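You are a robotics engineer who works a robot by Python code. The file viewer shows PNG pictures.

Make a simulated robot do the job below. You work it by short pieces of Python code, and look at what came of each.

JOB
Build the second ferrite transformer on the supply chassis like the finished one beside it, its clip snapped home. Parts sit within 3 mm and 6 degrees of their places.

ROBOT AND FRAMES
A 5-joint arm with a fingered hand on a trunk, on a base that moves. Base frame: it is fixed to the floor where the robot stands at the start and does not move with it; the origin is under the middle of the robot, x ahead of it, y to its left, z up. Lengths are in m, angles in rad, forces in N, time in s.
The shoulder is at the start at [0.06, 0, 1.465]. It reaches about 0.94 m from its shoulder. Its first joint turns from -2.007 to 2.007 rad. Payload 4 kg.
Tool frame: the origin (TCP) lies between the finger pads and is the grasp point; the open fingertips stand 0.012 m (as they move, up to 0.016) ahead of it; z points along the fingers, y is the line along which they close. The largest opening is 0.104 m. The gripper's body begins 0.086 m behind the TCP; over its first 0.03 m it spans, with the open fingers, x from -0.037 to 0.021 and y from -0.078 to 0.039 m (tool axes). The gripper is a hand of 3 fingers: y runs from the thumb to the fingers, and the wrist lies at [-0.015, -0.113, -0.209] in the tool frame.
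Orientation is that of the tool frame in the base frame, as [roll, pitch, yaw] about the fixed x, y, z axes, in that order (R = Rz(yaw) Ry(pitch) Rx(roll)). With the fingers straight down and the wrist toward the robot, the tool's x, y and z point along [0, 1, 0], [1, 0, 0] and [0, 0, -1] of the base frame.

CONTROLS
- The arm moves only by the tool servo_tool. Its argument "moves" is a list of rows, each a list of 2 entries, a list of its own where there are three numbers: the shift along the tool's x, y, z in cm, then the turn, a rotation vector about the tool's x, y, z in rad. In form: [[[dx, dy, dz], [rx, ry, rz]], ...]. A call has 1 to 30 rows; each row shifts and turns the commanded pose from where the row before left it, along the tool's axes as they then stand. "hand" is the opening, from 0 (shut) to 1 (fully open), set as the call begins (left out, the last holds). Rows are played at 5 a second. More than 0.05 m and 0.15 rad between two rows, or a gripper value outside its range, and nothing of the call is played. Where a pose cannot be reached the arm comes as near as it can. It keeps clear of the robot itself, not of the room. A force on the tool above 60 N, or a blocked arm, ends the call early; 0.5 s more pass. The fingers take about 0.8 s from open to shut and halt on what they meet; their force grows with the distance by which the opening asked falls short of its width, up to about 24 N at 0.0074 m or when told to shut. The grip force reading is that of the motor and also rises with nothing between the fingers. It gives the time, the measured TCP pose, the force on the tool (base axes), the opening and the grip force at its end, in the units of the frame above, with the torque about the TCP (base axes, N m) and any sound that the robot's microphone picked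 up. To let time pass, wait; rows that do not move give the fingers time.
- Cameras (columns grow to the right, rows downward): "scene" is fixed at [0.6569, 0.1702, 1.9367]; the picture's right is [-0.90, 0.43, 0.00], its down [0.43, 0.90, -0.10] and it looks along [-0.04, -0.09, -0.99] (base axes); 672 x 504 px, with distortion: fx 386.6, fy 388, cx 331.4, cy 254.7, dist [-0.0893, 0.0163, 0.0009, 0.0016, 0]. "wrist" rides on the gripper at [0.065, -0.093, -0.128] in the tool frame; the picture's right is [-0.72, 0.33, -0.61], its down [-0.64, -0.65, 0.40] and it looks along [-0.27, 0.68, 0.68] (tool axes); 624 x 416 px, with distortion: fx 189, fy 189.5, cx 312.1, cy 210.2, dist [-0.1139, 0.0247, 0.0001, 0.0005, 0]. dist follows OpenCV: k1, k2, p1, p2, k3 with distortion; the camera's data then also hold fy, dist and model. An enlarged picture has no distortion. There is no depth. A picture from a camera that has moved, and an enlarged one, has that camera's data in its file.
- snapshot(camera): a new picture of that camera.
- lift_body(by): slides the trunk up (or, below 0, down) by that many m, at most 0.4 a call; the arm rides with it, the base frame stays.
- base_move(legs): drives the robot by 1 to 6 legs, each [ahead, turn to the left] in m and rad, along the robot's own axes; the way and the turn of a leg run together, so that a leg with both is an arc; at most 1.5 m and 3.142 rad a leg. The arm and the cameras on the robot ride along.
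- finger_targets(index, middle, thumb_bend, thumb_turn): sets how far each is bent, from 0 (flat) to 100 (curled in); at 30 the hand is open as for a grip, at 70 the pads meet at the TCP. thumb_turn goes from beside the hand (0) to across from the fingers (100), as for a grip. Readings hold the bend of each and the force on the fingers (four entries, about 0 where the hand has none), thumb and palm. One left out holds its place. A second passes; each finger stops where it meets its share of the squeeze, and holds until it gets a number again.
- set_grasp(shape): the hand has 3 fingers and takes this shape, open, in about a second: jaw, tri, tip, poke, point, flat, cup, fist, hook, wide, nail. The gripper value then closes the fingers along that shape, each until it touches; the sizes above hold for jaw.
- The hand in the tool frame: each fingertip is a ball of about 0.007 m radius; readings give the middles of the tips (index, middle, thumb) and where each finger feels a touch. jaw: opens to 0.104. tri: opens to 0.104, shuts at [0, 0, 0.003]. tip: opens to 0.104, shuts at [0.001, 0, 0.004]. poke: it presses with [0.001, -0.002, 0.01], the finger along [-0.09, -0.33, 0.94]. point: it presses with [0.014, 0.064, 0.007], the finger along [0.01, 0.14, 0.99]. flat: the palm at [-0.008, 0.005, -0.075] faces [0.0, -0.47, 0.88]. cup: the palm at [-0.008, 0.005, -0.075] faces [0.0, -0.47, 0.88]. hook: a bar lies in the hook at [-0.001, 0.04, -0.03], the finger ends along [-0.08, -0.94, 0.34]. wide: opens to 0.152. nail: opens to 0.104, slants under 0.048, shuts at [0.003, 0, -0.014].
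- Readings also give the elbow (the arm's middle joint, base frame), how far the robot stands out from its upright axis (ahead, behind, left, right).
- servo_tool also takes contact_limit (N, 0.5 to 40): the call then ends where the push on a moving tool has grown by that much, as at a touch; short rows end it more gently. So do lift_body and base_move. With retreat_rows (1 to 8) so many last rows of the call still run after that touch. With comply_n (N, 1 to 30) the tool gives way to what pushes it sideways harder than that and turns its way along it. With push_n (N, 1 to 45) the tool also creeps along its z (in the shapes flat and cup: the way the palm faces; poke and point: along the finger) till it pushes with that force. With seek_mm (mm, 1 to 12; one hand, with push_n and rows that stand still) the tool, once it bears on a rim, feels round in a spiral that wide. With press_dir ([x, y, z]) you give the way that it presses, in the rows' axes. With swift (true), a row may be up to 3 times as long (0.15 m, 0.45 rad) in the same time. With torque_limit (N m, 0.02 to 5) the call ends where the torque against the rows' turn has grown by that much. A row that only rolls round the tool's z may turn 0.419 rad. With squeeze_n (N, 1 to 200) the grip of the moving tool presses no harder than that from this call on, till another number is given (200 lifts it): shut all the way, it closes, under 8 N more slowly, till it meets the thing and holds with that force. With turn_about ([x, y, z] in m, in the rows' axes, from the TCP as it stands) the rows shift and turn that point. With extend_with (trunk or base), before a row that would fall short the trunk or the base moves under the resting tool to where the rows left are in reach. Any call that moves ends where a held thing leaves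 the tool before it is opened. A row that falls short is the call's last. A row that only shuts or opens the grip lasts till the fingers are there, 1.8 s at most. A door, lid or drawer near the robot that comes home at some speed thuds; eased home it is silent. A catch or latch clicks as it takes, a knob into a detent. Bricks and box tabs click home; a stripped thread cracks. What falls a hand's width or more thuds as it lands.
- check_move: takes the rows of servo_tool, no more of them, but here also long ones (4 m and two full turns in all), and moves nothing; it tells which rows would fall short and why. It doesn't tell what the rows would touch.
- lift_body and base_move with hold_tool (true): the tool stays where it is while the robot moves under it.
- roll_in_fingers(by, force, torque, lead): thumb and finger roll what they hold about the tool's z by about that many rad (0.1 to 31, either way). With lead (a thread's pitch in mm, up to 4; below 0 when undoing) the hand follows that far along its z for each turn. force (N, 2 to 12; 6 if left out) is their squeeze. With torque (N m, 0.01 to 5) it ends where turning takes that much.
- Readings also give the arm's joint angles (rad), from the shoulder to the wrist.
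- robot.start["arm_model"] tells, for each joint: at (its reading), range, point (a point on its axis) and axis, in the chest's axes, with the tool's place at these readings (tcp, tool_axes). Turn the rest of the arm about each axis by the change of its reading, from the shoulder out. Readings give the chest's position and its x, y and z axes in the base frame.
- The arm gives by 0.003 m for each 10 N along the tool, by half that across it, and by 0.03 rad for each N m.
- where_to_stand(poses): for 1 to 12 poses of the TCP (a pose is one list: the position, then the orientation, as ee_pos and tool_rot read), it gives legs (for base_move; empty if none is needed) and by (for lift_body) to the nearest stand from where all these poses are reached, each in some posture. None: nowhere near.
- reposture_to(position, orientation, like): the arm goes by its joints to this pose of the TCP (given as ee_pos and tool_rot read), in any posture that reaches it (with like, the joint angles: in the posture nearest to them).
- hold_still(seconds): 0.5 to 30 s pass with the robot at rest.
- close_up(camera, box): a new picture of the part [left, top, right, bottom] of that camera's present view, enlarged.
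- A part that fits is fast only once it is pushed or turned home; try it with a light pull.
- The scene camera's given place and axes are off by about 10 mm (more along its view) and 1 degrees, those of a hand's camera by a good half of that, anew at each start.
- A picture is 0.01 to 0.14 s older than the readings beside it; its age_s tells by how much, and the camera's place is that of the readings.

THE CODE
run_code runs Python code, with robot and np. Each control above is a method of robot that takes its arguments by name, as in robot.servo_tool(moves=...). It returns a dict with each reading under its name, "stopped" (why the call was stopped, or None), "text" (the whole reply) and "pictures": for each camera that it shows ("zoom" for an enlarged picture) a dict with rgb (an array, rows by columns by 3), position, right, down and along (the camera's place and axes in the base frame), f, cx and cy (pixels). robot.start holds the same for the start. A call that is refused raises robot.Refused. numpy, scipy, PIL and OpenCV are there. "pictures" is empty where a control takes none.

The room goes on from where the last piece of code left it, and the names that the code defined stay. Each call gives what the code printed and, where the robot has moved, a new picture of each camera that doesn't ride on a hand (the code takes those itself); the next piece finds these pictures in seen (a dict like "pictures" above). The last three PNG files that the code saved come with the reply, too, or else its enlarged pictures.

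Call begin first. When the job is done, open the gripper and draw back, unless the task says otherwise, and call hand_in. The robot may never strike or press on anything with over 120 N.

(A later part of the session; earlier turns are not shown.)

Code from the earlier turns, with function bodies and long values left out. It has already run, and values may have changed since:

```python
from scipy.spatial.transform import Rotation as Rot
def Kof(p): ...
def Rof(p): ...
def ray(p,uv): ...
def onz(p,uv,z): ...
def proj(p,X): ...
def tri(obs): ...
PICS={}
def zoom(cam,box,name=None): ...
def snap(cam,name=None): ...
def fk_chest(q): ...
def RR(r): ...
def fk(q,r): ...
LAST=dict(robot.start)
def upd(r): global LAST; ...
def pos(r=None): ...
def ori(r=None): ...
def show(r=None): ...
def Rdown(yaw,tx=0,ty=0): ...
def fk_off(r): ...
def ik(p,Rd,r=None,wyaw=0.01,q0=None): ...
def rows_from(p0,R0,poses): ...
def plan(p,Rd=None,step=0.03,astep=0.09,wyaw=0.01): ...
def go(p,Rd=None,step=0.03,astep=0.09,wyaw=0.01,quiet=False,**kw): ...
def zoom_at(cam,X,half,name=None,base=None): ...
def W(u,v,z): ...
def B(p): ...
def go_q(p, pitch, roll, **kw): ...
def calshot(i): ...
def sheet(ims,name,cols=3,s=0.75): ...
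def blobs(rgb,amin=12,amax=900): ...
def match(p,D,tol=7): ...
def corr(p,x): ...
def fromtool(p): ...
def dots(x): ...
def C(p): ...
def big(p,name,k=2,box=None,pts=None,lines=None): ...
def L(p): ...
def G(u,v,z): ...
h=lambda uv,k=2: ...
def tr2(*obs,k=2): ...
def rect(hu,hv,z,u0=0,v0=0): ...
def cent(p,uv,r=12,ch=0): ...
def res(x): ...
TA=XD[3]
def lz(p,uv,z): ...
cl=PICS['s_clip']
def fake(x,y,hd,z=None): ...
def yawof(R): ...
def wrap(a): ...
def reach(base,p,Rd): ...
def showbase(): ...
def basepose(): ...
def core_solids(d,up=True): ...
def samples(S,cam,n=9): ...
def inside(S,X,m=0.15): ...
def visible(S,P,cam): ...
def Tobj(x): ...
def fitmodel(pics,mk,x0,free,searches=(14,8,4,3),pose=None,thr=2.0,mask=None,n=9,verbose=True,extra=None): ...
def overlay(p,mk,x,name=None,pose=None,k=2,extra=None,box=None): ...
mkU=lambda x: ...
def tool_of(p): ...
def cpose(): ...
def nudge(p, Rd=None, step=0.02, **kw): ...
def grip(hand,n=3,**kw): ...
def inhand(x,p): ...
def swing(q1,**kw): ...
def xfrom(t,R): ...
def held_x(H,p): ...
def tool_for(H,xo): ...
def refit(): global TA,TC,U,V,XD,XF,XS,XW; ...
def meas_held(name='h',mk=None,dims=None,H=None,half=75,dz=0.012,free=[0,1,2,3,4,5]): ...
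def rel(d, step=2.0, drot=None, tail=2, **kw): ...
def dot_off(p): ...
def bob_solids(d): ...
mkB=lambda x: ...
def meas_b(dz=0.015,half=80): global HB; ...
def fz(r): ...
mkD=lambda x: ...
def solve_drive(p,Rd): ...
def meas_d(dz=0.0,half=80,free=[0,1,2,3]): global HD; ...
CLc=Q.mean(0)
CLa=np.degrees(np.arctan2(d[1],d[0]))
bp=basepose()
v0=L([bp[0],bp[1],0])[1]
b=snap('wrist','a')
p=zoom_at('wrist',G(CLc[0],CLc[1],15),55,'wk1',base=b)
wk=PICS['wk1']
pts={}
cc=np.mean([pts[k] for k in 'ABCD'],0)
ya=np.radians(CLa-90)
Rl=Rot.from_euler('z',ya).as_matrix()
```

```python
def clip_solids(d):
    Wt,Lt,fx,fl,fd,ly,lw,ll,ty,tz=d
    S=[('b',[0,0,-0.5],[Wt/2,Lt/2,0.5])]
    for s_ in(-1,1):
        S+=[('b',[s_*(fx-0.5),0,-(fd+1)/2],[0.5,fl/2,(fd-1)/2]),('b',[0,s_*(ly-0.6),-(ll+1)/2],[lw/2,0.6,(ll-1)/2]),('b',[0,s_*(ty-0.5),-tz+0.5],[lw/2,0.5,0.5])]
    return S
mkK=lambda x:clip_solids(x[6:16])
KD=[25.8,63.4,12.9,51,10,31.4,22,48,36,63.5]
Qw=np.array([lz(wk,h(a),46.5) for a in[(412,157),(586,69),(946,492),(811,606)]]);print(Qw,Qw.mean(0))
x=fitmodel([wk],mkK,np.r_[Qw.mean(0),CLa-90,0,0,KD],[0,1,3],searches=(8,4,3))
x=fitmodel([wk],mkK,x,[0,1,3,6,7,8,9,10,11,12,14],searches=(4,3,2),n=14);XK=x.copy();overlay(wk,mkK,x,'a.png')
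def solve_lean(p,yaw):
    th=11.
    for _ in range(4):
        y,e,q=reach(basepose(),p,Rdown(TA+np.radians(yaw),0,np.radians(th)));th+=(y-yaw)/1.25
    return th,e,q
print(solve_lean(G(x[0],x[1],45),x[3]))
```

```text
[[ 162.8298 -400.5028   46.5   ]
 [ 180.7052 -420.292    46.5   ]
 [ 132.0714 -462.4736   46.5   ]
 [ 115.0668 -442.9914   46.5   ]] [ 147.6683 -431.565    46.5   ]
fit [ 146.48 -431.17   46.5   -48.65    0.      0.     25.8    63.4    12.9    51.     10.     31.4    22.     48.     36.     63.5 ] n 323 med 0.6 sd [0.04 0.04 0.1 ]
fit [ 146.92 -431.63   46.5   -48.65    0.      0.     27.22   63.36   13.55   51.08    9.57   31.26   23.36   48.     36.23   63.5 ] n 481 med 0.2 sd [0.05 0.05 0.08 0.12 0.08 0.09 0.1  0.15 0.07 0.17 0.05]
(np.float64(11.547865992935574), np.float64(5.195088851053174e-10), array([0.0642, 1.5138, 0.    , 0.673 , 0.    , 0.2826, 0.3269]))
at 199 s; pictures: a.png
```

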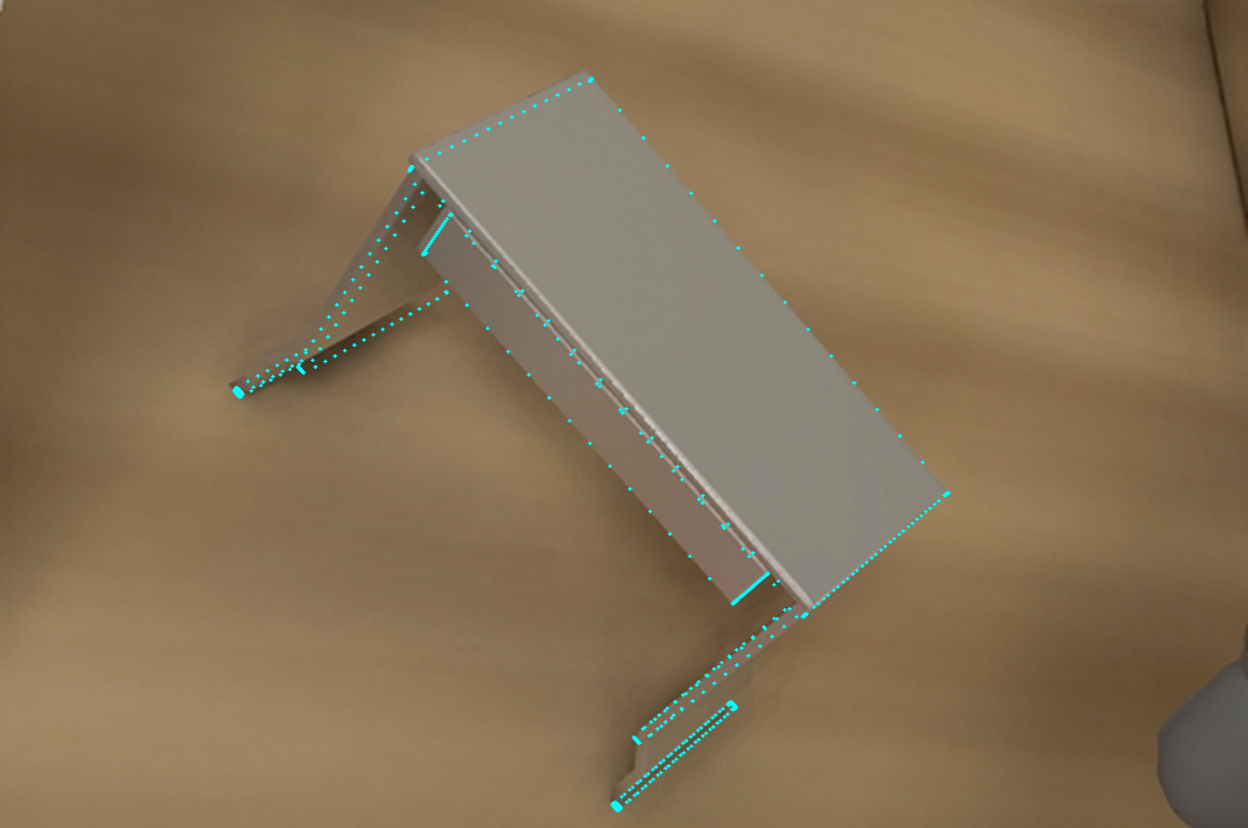

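```python
def sign_clear(p,R):
    P=np.array([[0.065,-0.093,-0.128],[0.021,-0.078,-0.1],[0.021,0.039,-0.1],[0.024,0.05,-0.04],[0.012,-0.06,-0.05],[-0.015,-0.113,-0.209]]);X=L(p+P@R.T)
    a=np.array([88,-17.]);d=np.array([243,248.])-a;o=[]
    for x in X:
        t=np.clip(((x[[0,2]]-a)@d)/(d@d),0,1);q=a+t*d;o.append(np.linalg.norm([x[0]-q[0],x[1]-np.clip(x[1],-357,59),x[2]-q[1]]))
    return np.round(o)
r=upd(robot.lift_body(by=-0.06,hold_tool=True));showbase()
Kc=np.array([146.3,-430.3,48.])
th,e,q=solve_lean(G(*Kc),-48.65);print(th,q)
Rg=Rdown(TA+np.radians(-48.65),0,np.radians(th))
for z in(45,75,100): print(sign_clear(G(Kc[0],Kc[1],z),Rg))
go(G(Kc[0],Kc[1],105),Rg,step=0.02)
nudge(G(Kc[0],Kc[1],78),Rg)
p=zoom_at('wrist',G(Kc[0],Kc[1],22),72,'wk2');big(p,'a.png');print(LAST['fingertips'])
```

```text
base uv [-564.5181    9.5406] hd -30.10 chest z 1.248 [0.821, 0.286, 0.326, 0.326] None
11.578700301923375 [0.0636 1.3433 0.     0.837  0.     0.289  0.3277]
[ 79.  78. 103. 107.  48. 186.]
[ 94.  93. 105. 103.  61. 201.]
[107. 105. 109. 101.  73. 213.]
t 202.3 pos [ 0.6697 -0.2318  0.9709] yaw_y -66.58 zax [ 0.1874  0.0795 -0.9791] F [0.3, 0.0, 0.2] M [-0.03, -0.04, 0.0] open 0.0433 gf 0.1 stop None
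   err mm [-1.1156 -0.5307 -0.0537] deg [-0.016  -0.1897 -0.2418]
  at [ 146.76 -429.49   79.16] err [0.46 0.81 1.16] rot err [-0.03 -0.2  -0.17] yaw -48.80 F [ 0.   0.  -0.2] stop None
[[0.0063, 0.0285, 0.0042], [-0.0105, 0.0293, 0.0037], [0.0004, -0.0296, 0.0029]]
at 203 s; pictures: scene, wk2.png, a.png
```

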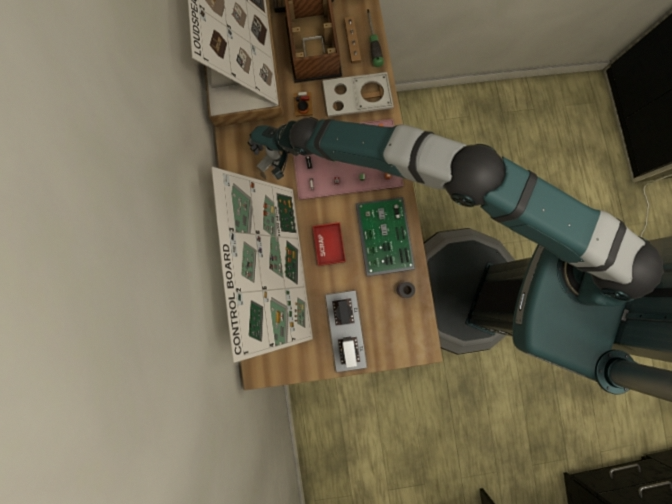

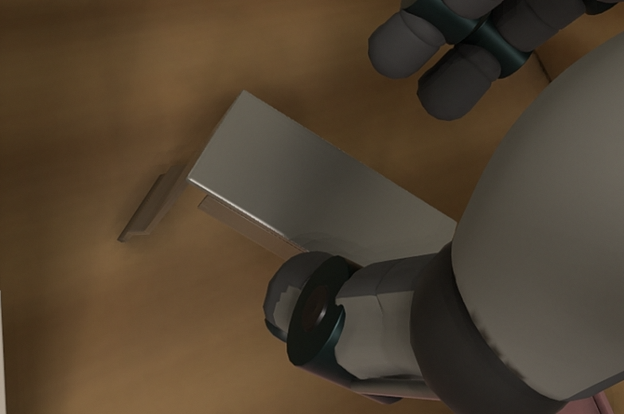

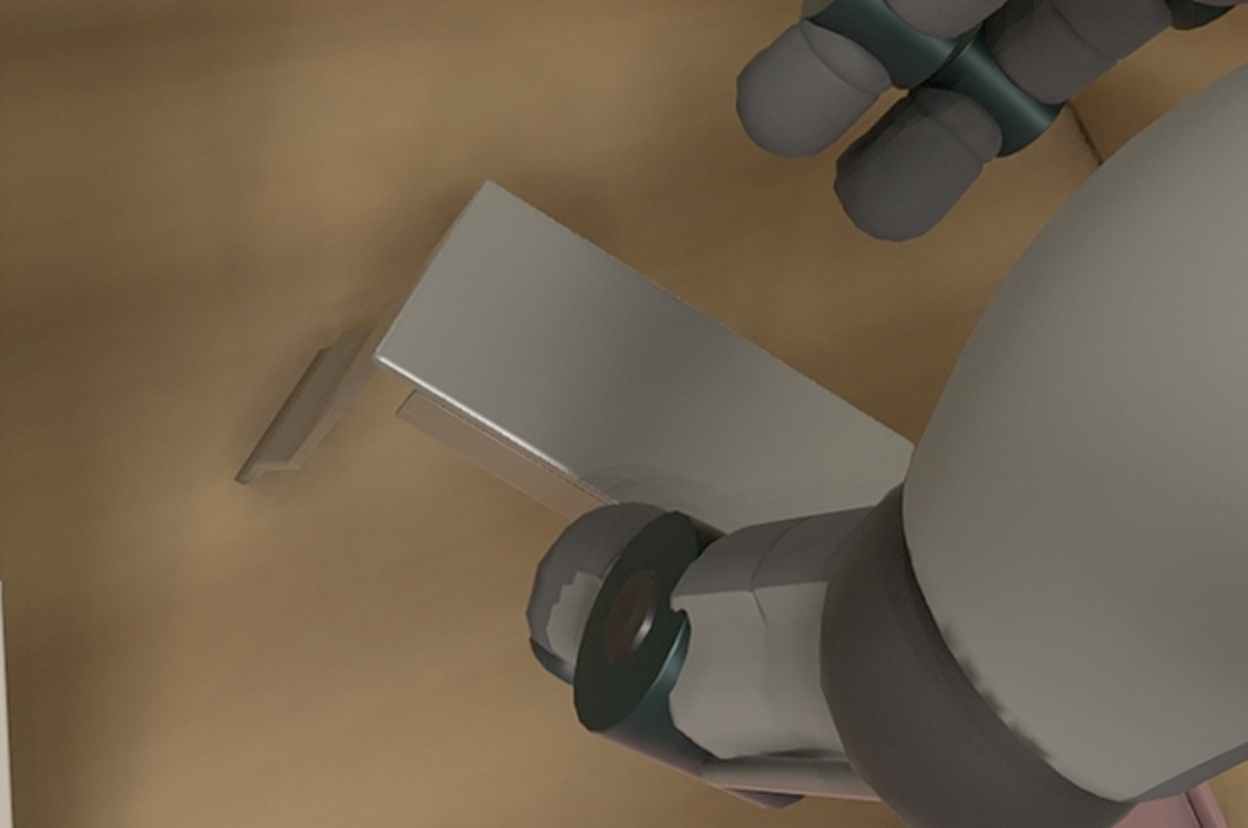

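```python
w2=PICS['wk2'];pts={}
for n,a,b_ in [('A',(412,157),(375,356)),('B',(586,69),(488,180)),('f+',(417,246),(396,413)),('t+',(229,387),(234,478))]:
    X,e=tri([(C(wk),h(a)),(C(w2),h(b_))]);pts[n]=L(X);print(n,L(X).round(1),round(e[0]*1000,2))
for z in(46,48,50):
    A_,B_=lz(w2,h((375,356)),z),lz(w2,h((488,180)),z);print(z,A_,B_,np.linalg.norm(A_-B_),lz(w2,h((234,478)),z-63.5))
KD=[26,64,13.2,51,10,31.6,22,48,36.3,64]
notthumb=lambda p,uv,P:np.ones(len(uv),bool)
x=fitmodel([wk,w2],mkK,np.r_[146.3,-430.3,48,-48.65,0,0,KD],[0,1,2,3],searches=(8,5,3,2),n=14);overlay(w2,mkK,x,'a.png');overlay(wk,mkK,x,'b.png');
```

```text
A [ 162.6 -400.1   46.7] 0.32
B [ 179.1 -419.    48.2] 0.49
f+ [ 157.9 -403.7   37.1] 0.32
t+ [ 167.7 -398.2  -18.7] 0.49
46 [ 162.7571 -399.9919   46.    ] [ 179.8225 -419.4813   46.    ] 25.90491511521517 [ 167.4335 -397.4288  -17.5   ]
48 [ 162.2628 -399.3224   48.    ] [ 179.1264 -418.5813   48.    ] 25.598563623133142 [ 167.0339 -396.9641  -15.5   ]
50 [ 161.7685 -398.6529   50.    ] [ 178.4303 -417.6813   50.    ] 25.292212131051027 [ 166.6343 -396.4994  -13.5   ]
fit [ 146.15 -430.21   48.85  -48.15    0.      0.     26.     64.     13.2    51.     10.     31.6    22.     48.     36.3    64.  ] n 904 med 0.57 sd [0.05 0.05 0.13 0.08]
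at 203 s; pictures: a.png, b.png
```

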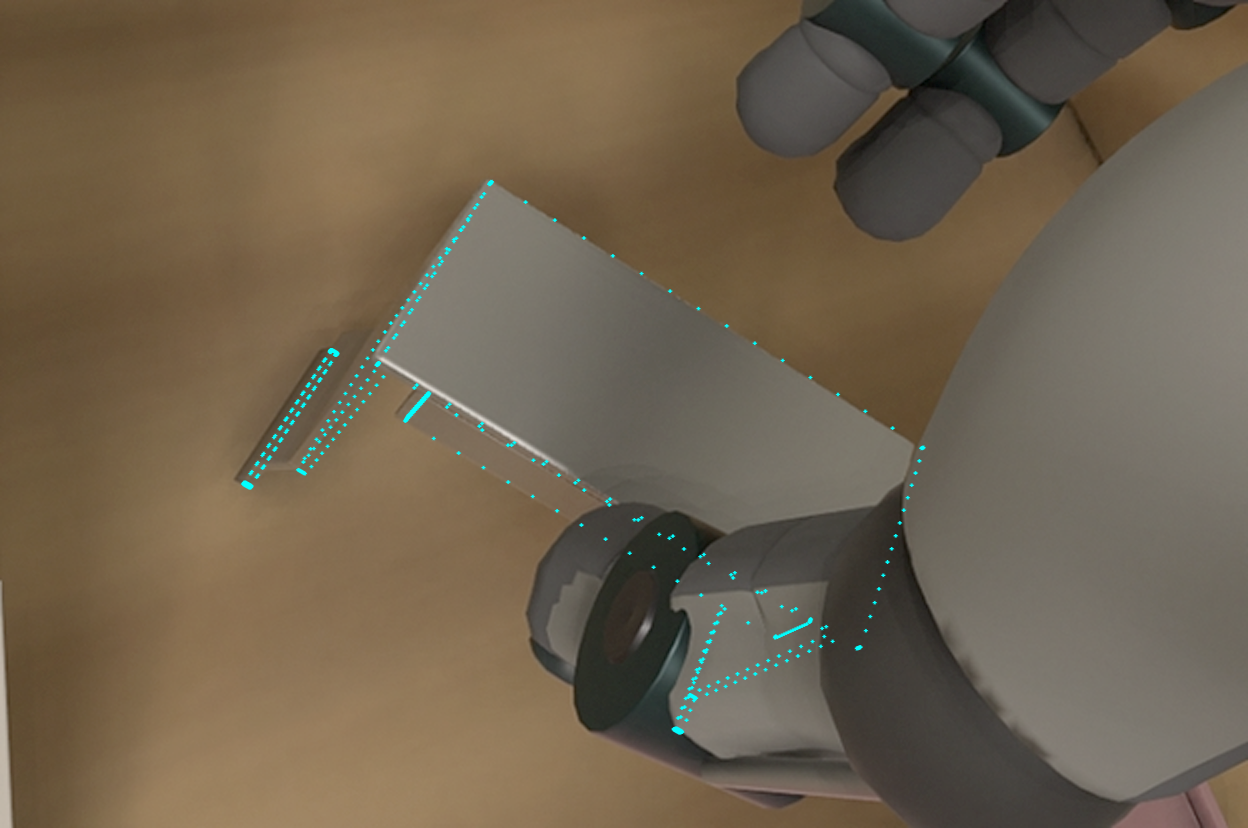

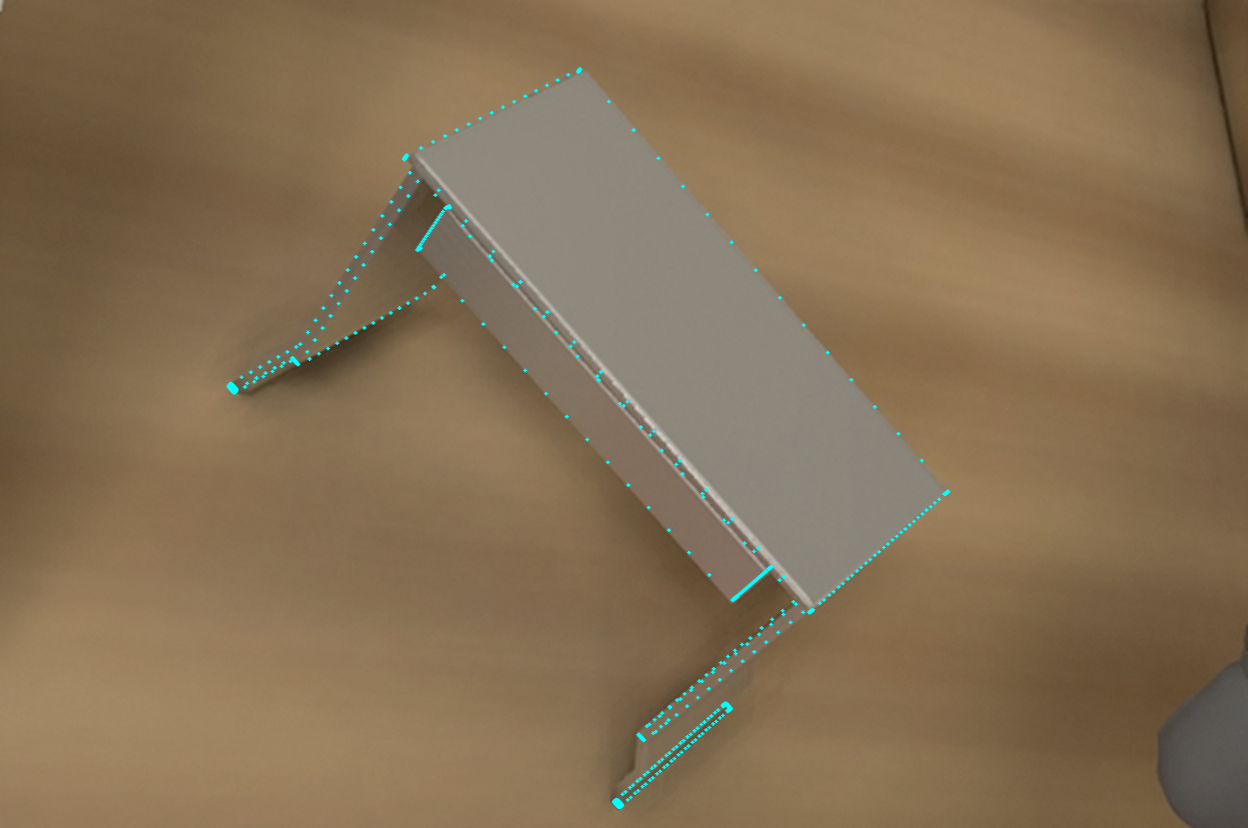

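```python
tp,tR=tool_of(w2);d=B(G(146.8,-430.3,46.3)+tR[:,0]*0.0008-tp)*1000;print(d)
rel(d.tolist(),step=5,contact_limit=3)
grip(0.34,n=4)
p=zoom_at('wrist',G(146.8,-430.3,25),80,'wk3')
x=fitmodel([p],mkK,np.r_[146.8,-430.3,47.3,-48.5,0,0,KD],[0,1,3],searches=(8,5,3,2),n=14);overlay(p,mkK,x,'a.png')
tp,tR=tool_of(p);t,R=Tobj(x)
print('tips in clip frame',((tp+np.array(LAST['fingertips'])@tR.T-t)@R*1000).round(1))
```

```text
[  0.6258  -0.2974 -32.699 ]
  tcp [ 146.9 -429.6   47.5] F [-0.4 -0.4 -0.2] M [0.02 0.01 0.04] ff [0.1, 0.0, 0.0, 0.1, 0.1, 0.0] stop None
open 0.0335 gf 0.1 ff [0.1, 0.1, 0.0, 0.0, 0.1, 0.1] tips [[0.006, 0.0249, 0.004], [-0.0105, 0.0256, 0.0043], [0.0002, -0.0251, 0.0029]] F [-0.   0.1  0.2] None
fit [ 148.01 -430.11   47.3   -48.34    0.      0.     26.     64.     13.2    51.     10.     31.6    22.     48.     36.3    64.  ] n 492 med 0.46 sd [0.04 0.05 0.08]
tips in clip frame [[ 25.1   6.8  -2.9]
 [ 25.7  -9.3  -6.6]
 [-24.9   1.3  -3.2]]
at 207 s; pictures: scene, wk3.png, a.png
```

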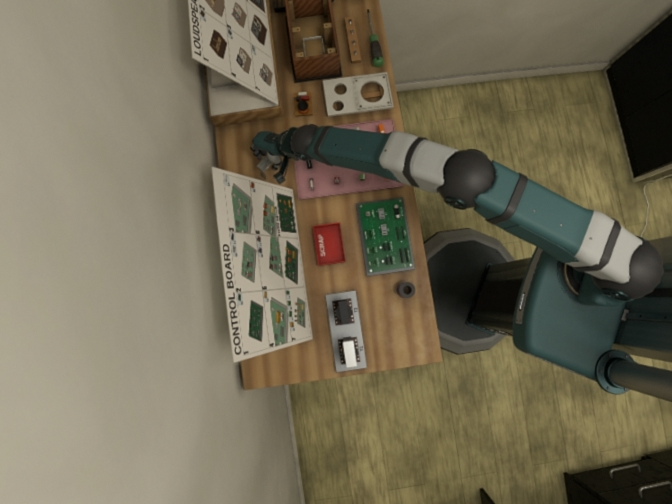

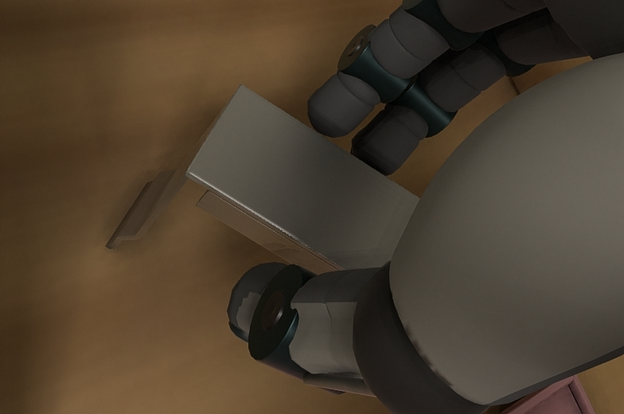

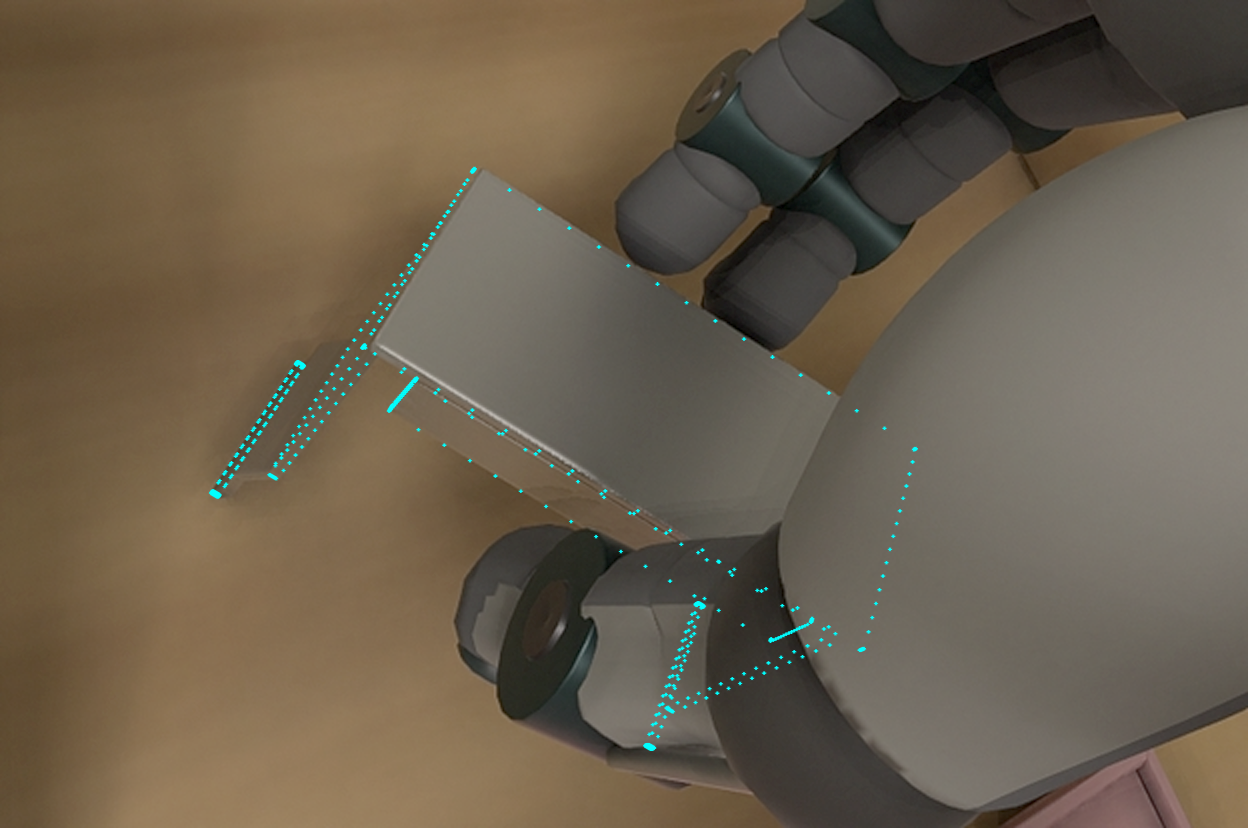

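```python
rel([0,0,-0.7])
r=grip(0.0,n=8,squeeze_n=6);print(r.get('touch'))
r=grip(0.0,n=4,squeeze_n=10);print(r.get('touch'))
p=zoom_at('wrist',G(146.8,-430.3,25),80,'wk4')
rel([0,0,24],step=4)
print(LAST['opening'],LAST.get('touch'))
p=zoom_at('wrist',G(146.8,-430.3,49),80,'wk5')
```

```text
tcp [ 147.2 -430.5   47.4] F [-0.   0.2 -0.4] M [0.   0.   0.03] ff [0.1, 0.0, 0.0, 0.0, 0.0, 0.0] stop None
open 0.0195 gf 5.6 ff [3.5, 2.8, 0.0, 0.0, 6.4, 0.0] tips [[0.0054, 0.0194, 0.0042], [-0.0108, 0.0185, 0.0052], [-0.0001, -0.0178, 0.0026]] F [ 0.8 -0.1  0.3] None
[[0.006, 0.0139, 0.0032], [-0.0112, 0.0141, 0.0043], [0.0001, -0.013, 0.0027]]
open 0.0199 gf 10.0 ff [6.4, 3.9, 0.1, 0.0, 10.2, 0.0] tips [[0.0054, 0.0194, 0.0042], [-0.011, 0.019, 0.0049], [-0.0001, -0.0178, 0.0026]] F [ 0.7 -0.5  0.5] None
[[0.0065, 0.0138, 0.0036], [-0.0114, 0.0139, 0.0046], [-0.0006, -0.0121, 0.0026]]
  tcp [ 144.7 -430.4   70.2] F [-0.3 -0.  -0.2] M [ 0.03 -0.02 -0.01] ff [6.3, 3.8, 0.0, 0.0, 10.2, 0.0] stop None
0.0199 [[0.0064, 0.0145, 0.0033], [-0.0116, 0.0137, 0.0042], [0.0002, -0.012, 0.0033]]
at 212 s; pictures: scene, wk4.png, wk5.png
```

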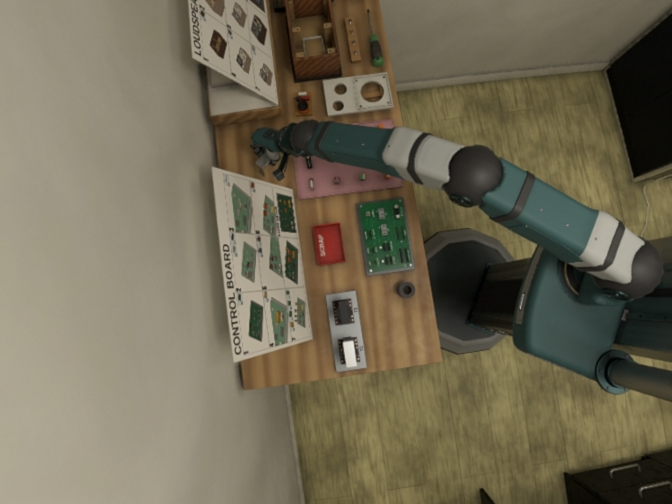

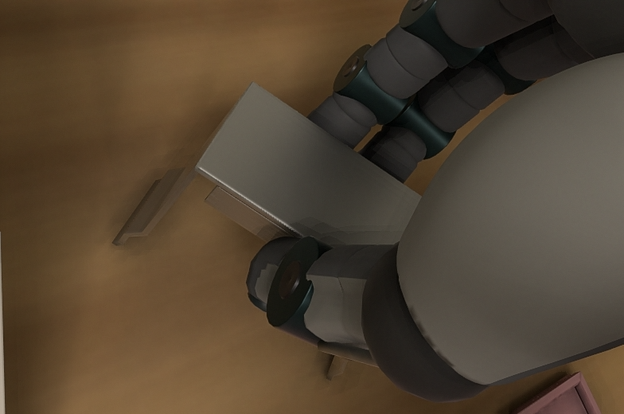

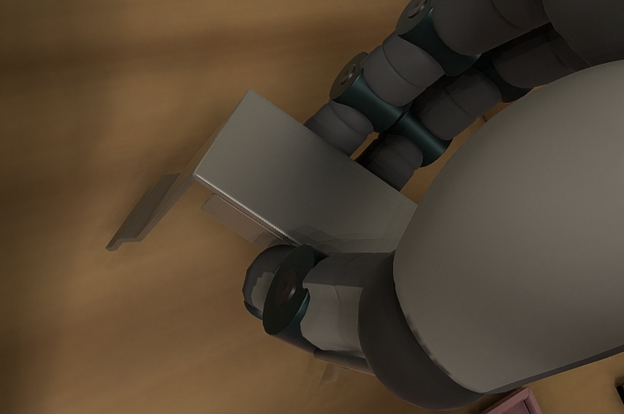

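```python
p=PICS['wk5'];tp,tR=tool_of(p)
x=fitmodel([p],mkK,np.r_[L(tp)+[-0.5,-1,0.3],-48.5,0,0,KD],[0,1,2,3],searches=(10,6,3,2),n=14)
HK=inhand(x,p);print(HK[0]*1000)
Rh=ori()
go(G(130,-428,130),Rh,step=0.015)
go(G(-70,-300,170),Rh,step=0.02)
upd(robot.hold_still(seconds=0.5))
b=snap('wrist');x=np.r_[held_x(HK,b),KD];print(x[:6])
p=zoom_at('wrist',G(*x[:3])-[0,0,0.025],75,'wk6',base=b);ps=zoom_at('scene',G(*x[:3])-[0,0,0.025],32,'sk6')
overlay(p,mkK,x,'a.png');overlay(ps,mkK,x,'b.png');
```

```text
fit [ 146.1  -431.32   72.06  -49.16    0.      0.     26.     64.     13.2    51.     10.     31.6    22.     48.     36.3    64.  ] n 393 med 0.48 sd [0.12 0.19 0.47 0.13]
[-0.9238  1.509  -1.7714]
t 213.8 pos [ 0.6575 -0.2247  0.9946] yaw_y -66.59 zax [ 0.1795  0.0804 -0.9805] F [-0.1, 0.2, 0.1] M [0.01, -0.01, -0.02] open 0.0199 gf 10.0 stop None
   err mm [ 1.5143 -0.5759 -1.3537] deg [0.1607 0.5085 0.4378]
t 216.9 pos [ 0.5054 -0.0428  1.0352] yaw_y -67.89 zax [ 0.1933  0.0676 -0.9788] F [0.1, -0.4, -0.9] M [0.03, -0.01, -0.01] open 0.0198 gf 9.9 stop None
   err mm [ 1.0513 -1.4058 -0.7537] deg [-0.3423 -0.2014 -0.0946]
[ -66.6909 -302.5274  169.7434  -50.5172    0.0907   -0.268 ]
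at 217 s; pictures: scene, sk6.png, a.png, b.png
```

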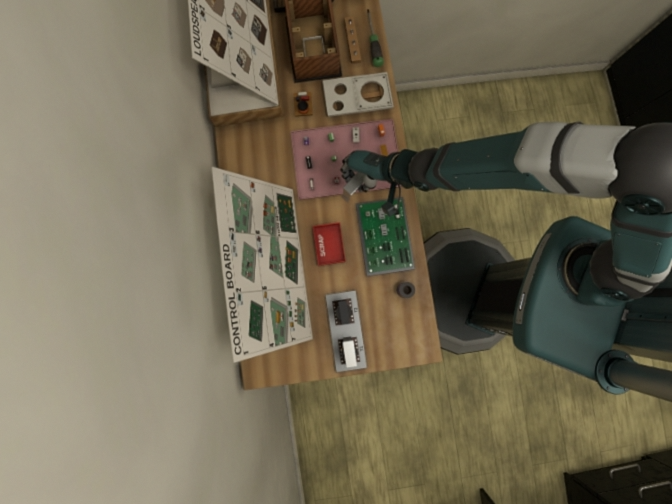

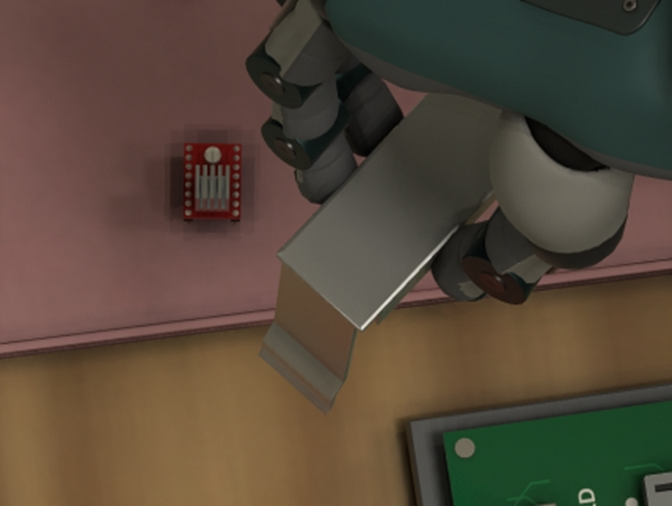

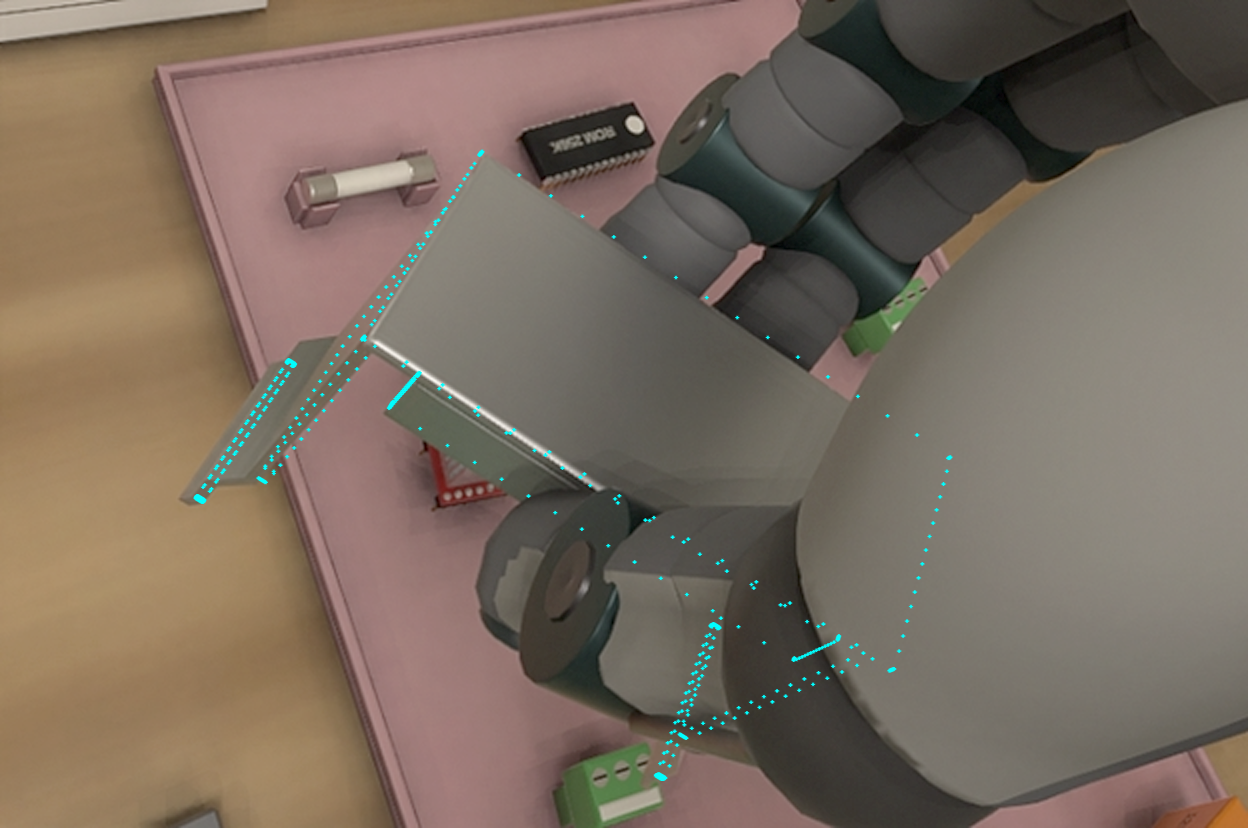

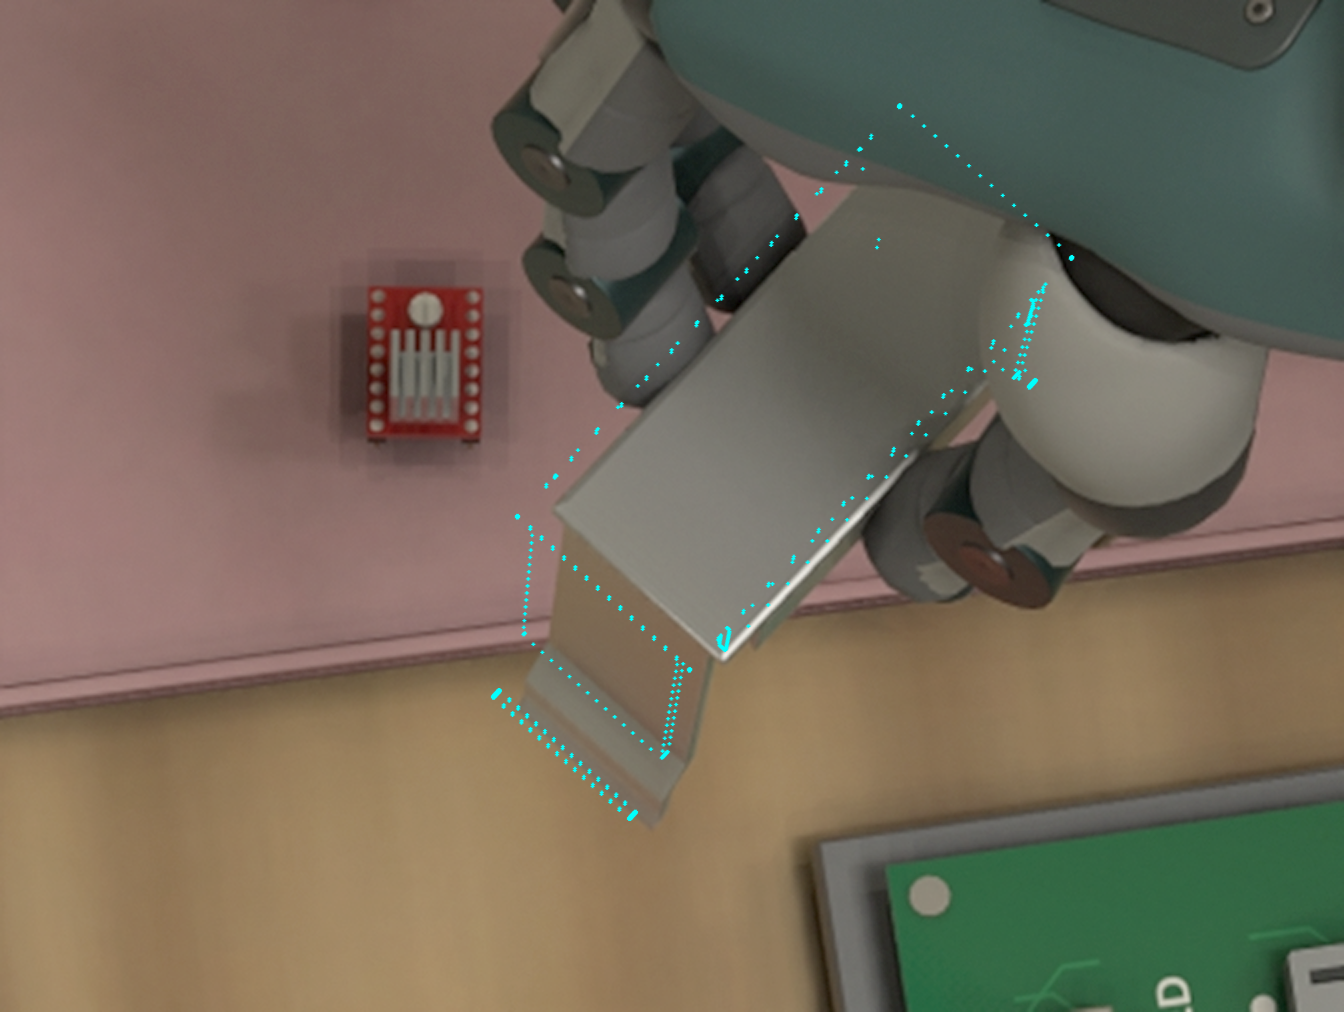

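```python
pt,Rt=tool_for(HK,[-0.4,-0.8,70,0.5,0,0]);want=np.degrees(wrap(yawof(Rt)-TA));print(want)
for v in(-120,-140,-160):
    b=G(-564,v,0);print(v,reach(np.array([b[0],b[1],TA+np.radians(10),1.248]),pt,Rt))
r=upd(robot.base_move(legs=[[0,float(wrap(TA-np.pi/2-basepose()[2]))]]));showbase();print(L(pos()))
```

```text
0.7599516596262154
-120 (np.float64(-5.589926775764508), np.float64(2.155105143731112e-06), array([ 0.0087,  0.7596,  0.    ,  2.1195,  0.    , -0.4144,  0.332 ]))
-140 (np.float64(-3.4093172522590924), np.float64(1.4023082145335e-06), array([-0.0294,  0.7649,  0.    ,  2.1037,  0.    , -0.4039,  0.332 ]))
-160 (np.float64(-1.2664798577063066), np.float64(6.760326002690935e-07), array([-0.0668,  0.7711,  0.    ,  2.0853,  0.    , -0.3917,  0.332 ]))
base uv [-564.7087    9.4799] hd -90.52 chest z 1.2479 [0.636, 0.286, 0.326, 0.326] None
[-590.5626 -575.7619  169.7463]
at 221 s; pictures: scene
```

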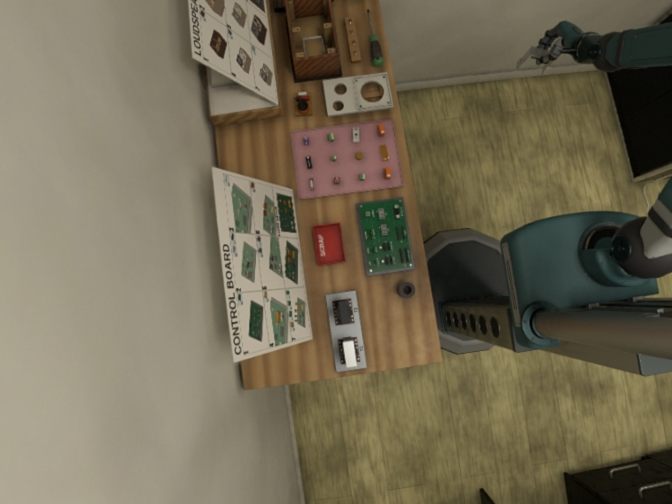

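```python
ps=zoom_at('scene',pos()-[0,0,0.03],30,'sk7')
r=upd(robot.base_move(legs=[[0.188,0]]));showbase()
r=upd(robot.base_move(legs=[[0,float(wrap(TA+np.radians(10)-basepose()[2]))]]));showbase();print(L(pos()))
r=upd(robot.lift_body(by=0.08,hold_tool=True));showbase();print(L(pos()),LAST['finger forces'])
print(reach(basepose(),pt,Rt))
```

```text
base uv [-565.4294 -183.0464] hd -90.53 chest z 1.2477 [0.636, 0.286, 0.326, 0.326] None
base uv [-566.153  -182.7524] hd 9.36 chest z 1.2472 [0.635, 0.286, 0.326, 0.326] None
[  14.352  -107.8813  169.5463]
base uv [-566.3476 -183.1294] hd 9.32 chest z 1.3257 [0.636, 0.286, 0.326, 0.326] None
[  14.8587 -107.8246  169.2463] [5.4, 4.3, 0.0, 0.1, 9.6, 0.1]
(np.float64(1.161661997231122), np.float64(1.3136072044518717e-07), array([-0.121 ,  1.0016,  0.    ,  1.9538,  0.    , -0.4907,  0.332 ]))
at 229 s; pictures: scene, sk7.png
```

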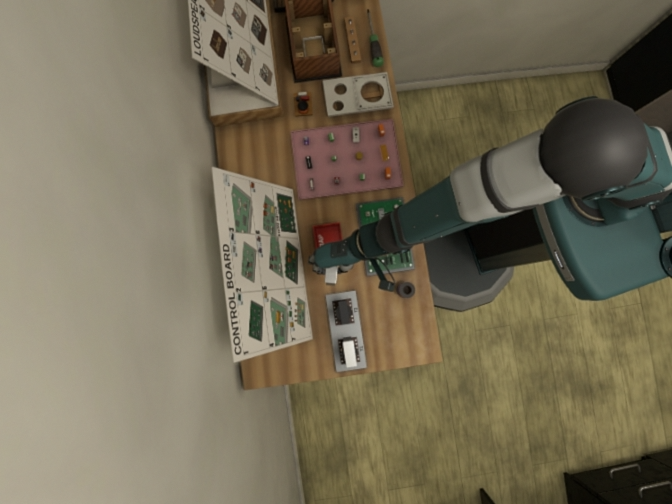

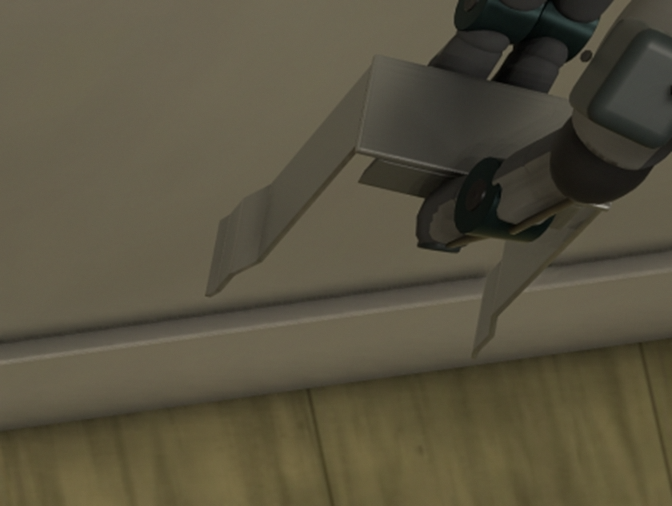

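```python
pt,Rt=tool_for(HK,[-0.4,-0.8,140,0.5,0,0])
go(pt+[0,0,0.025],Rt,step=0.02)
nudge(pt,Rt)
b=snap('wrist');x=np.r_[held_x(HK,b),KD];print(x[:6])
p=zoom_at('wrist',G(*x[:3])-[0,0,0.05],80,'wk8',base=b);ps=zoom_at('scene',G(*x[:3])-[0,0,0.05],32,'sk8')
big(p,'a.png');big(ps,'b.png');
```

```text
t 230.9 pos [0.6614 0.2253 1.0276] yaw_y -16.65 zax [ 0.0668  0.1946 -0.9786] F [0.4, -0.3, -0.3] M [0.02, -0.01, 0.02] open 0.021 gf 9.6 stop None
   err mm [ 0.8786  1.1513 -1.8027] deg [-0.0114 -0.2688 -0.1149]
  at [ -2.38   0.69 139.38] err [-0.46  0.24  0.93] rot err [ 0.01  0.26 -0.25] yaw 0.94 F [-0.5  0.7 -0.6] stop None
[ -0.8521  -0.5531 140.9194   0.6803   0.0092   0.2635]
at 232 s; pictures: scene, sk8.png, a.png, b.png
```

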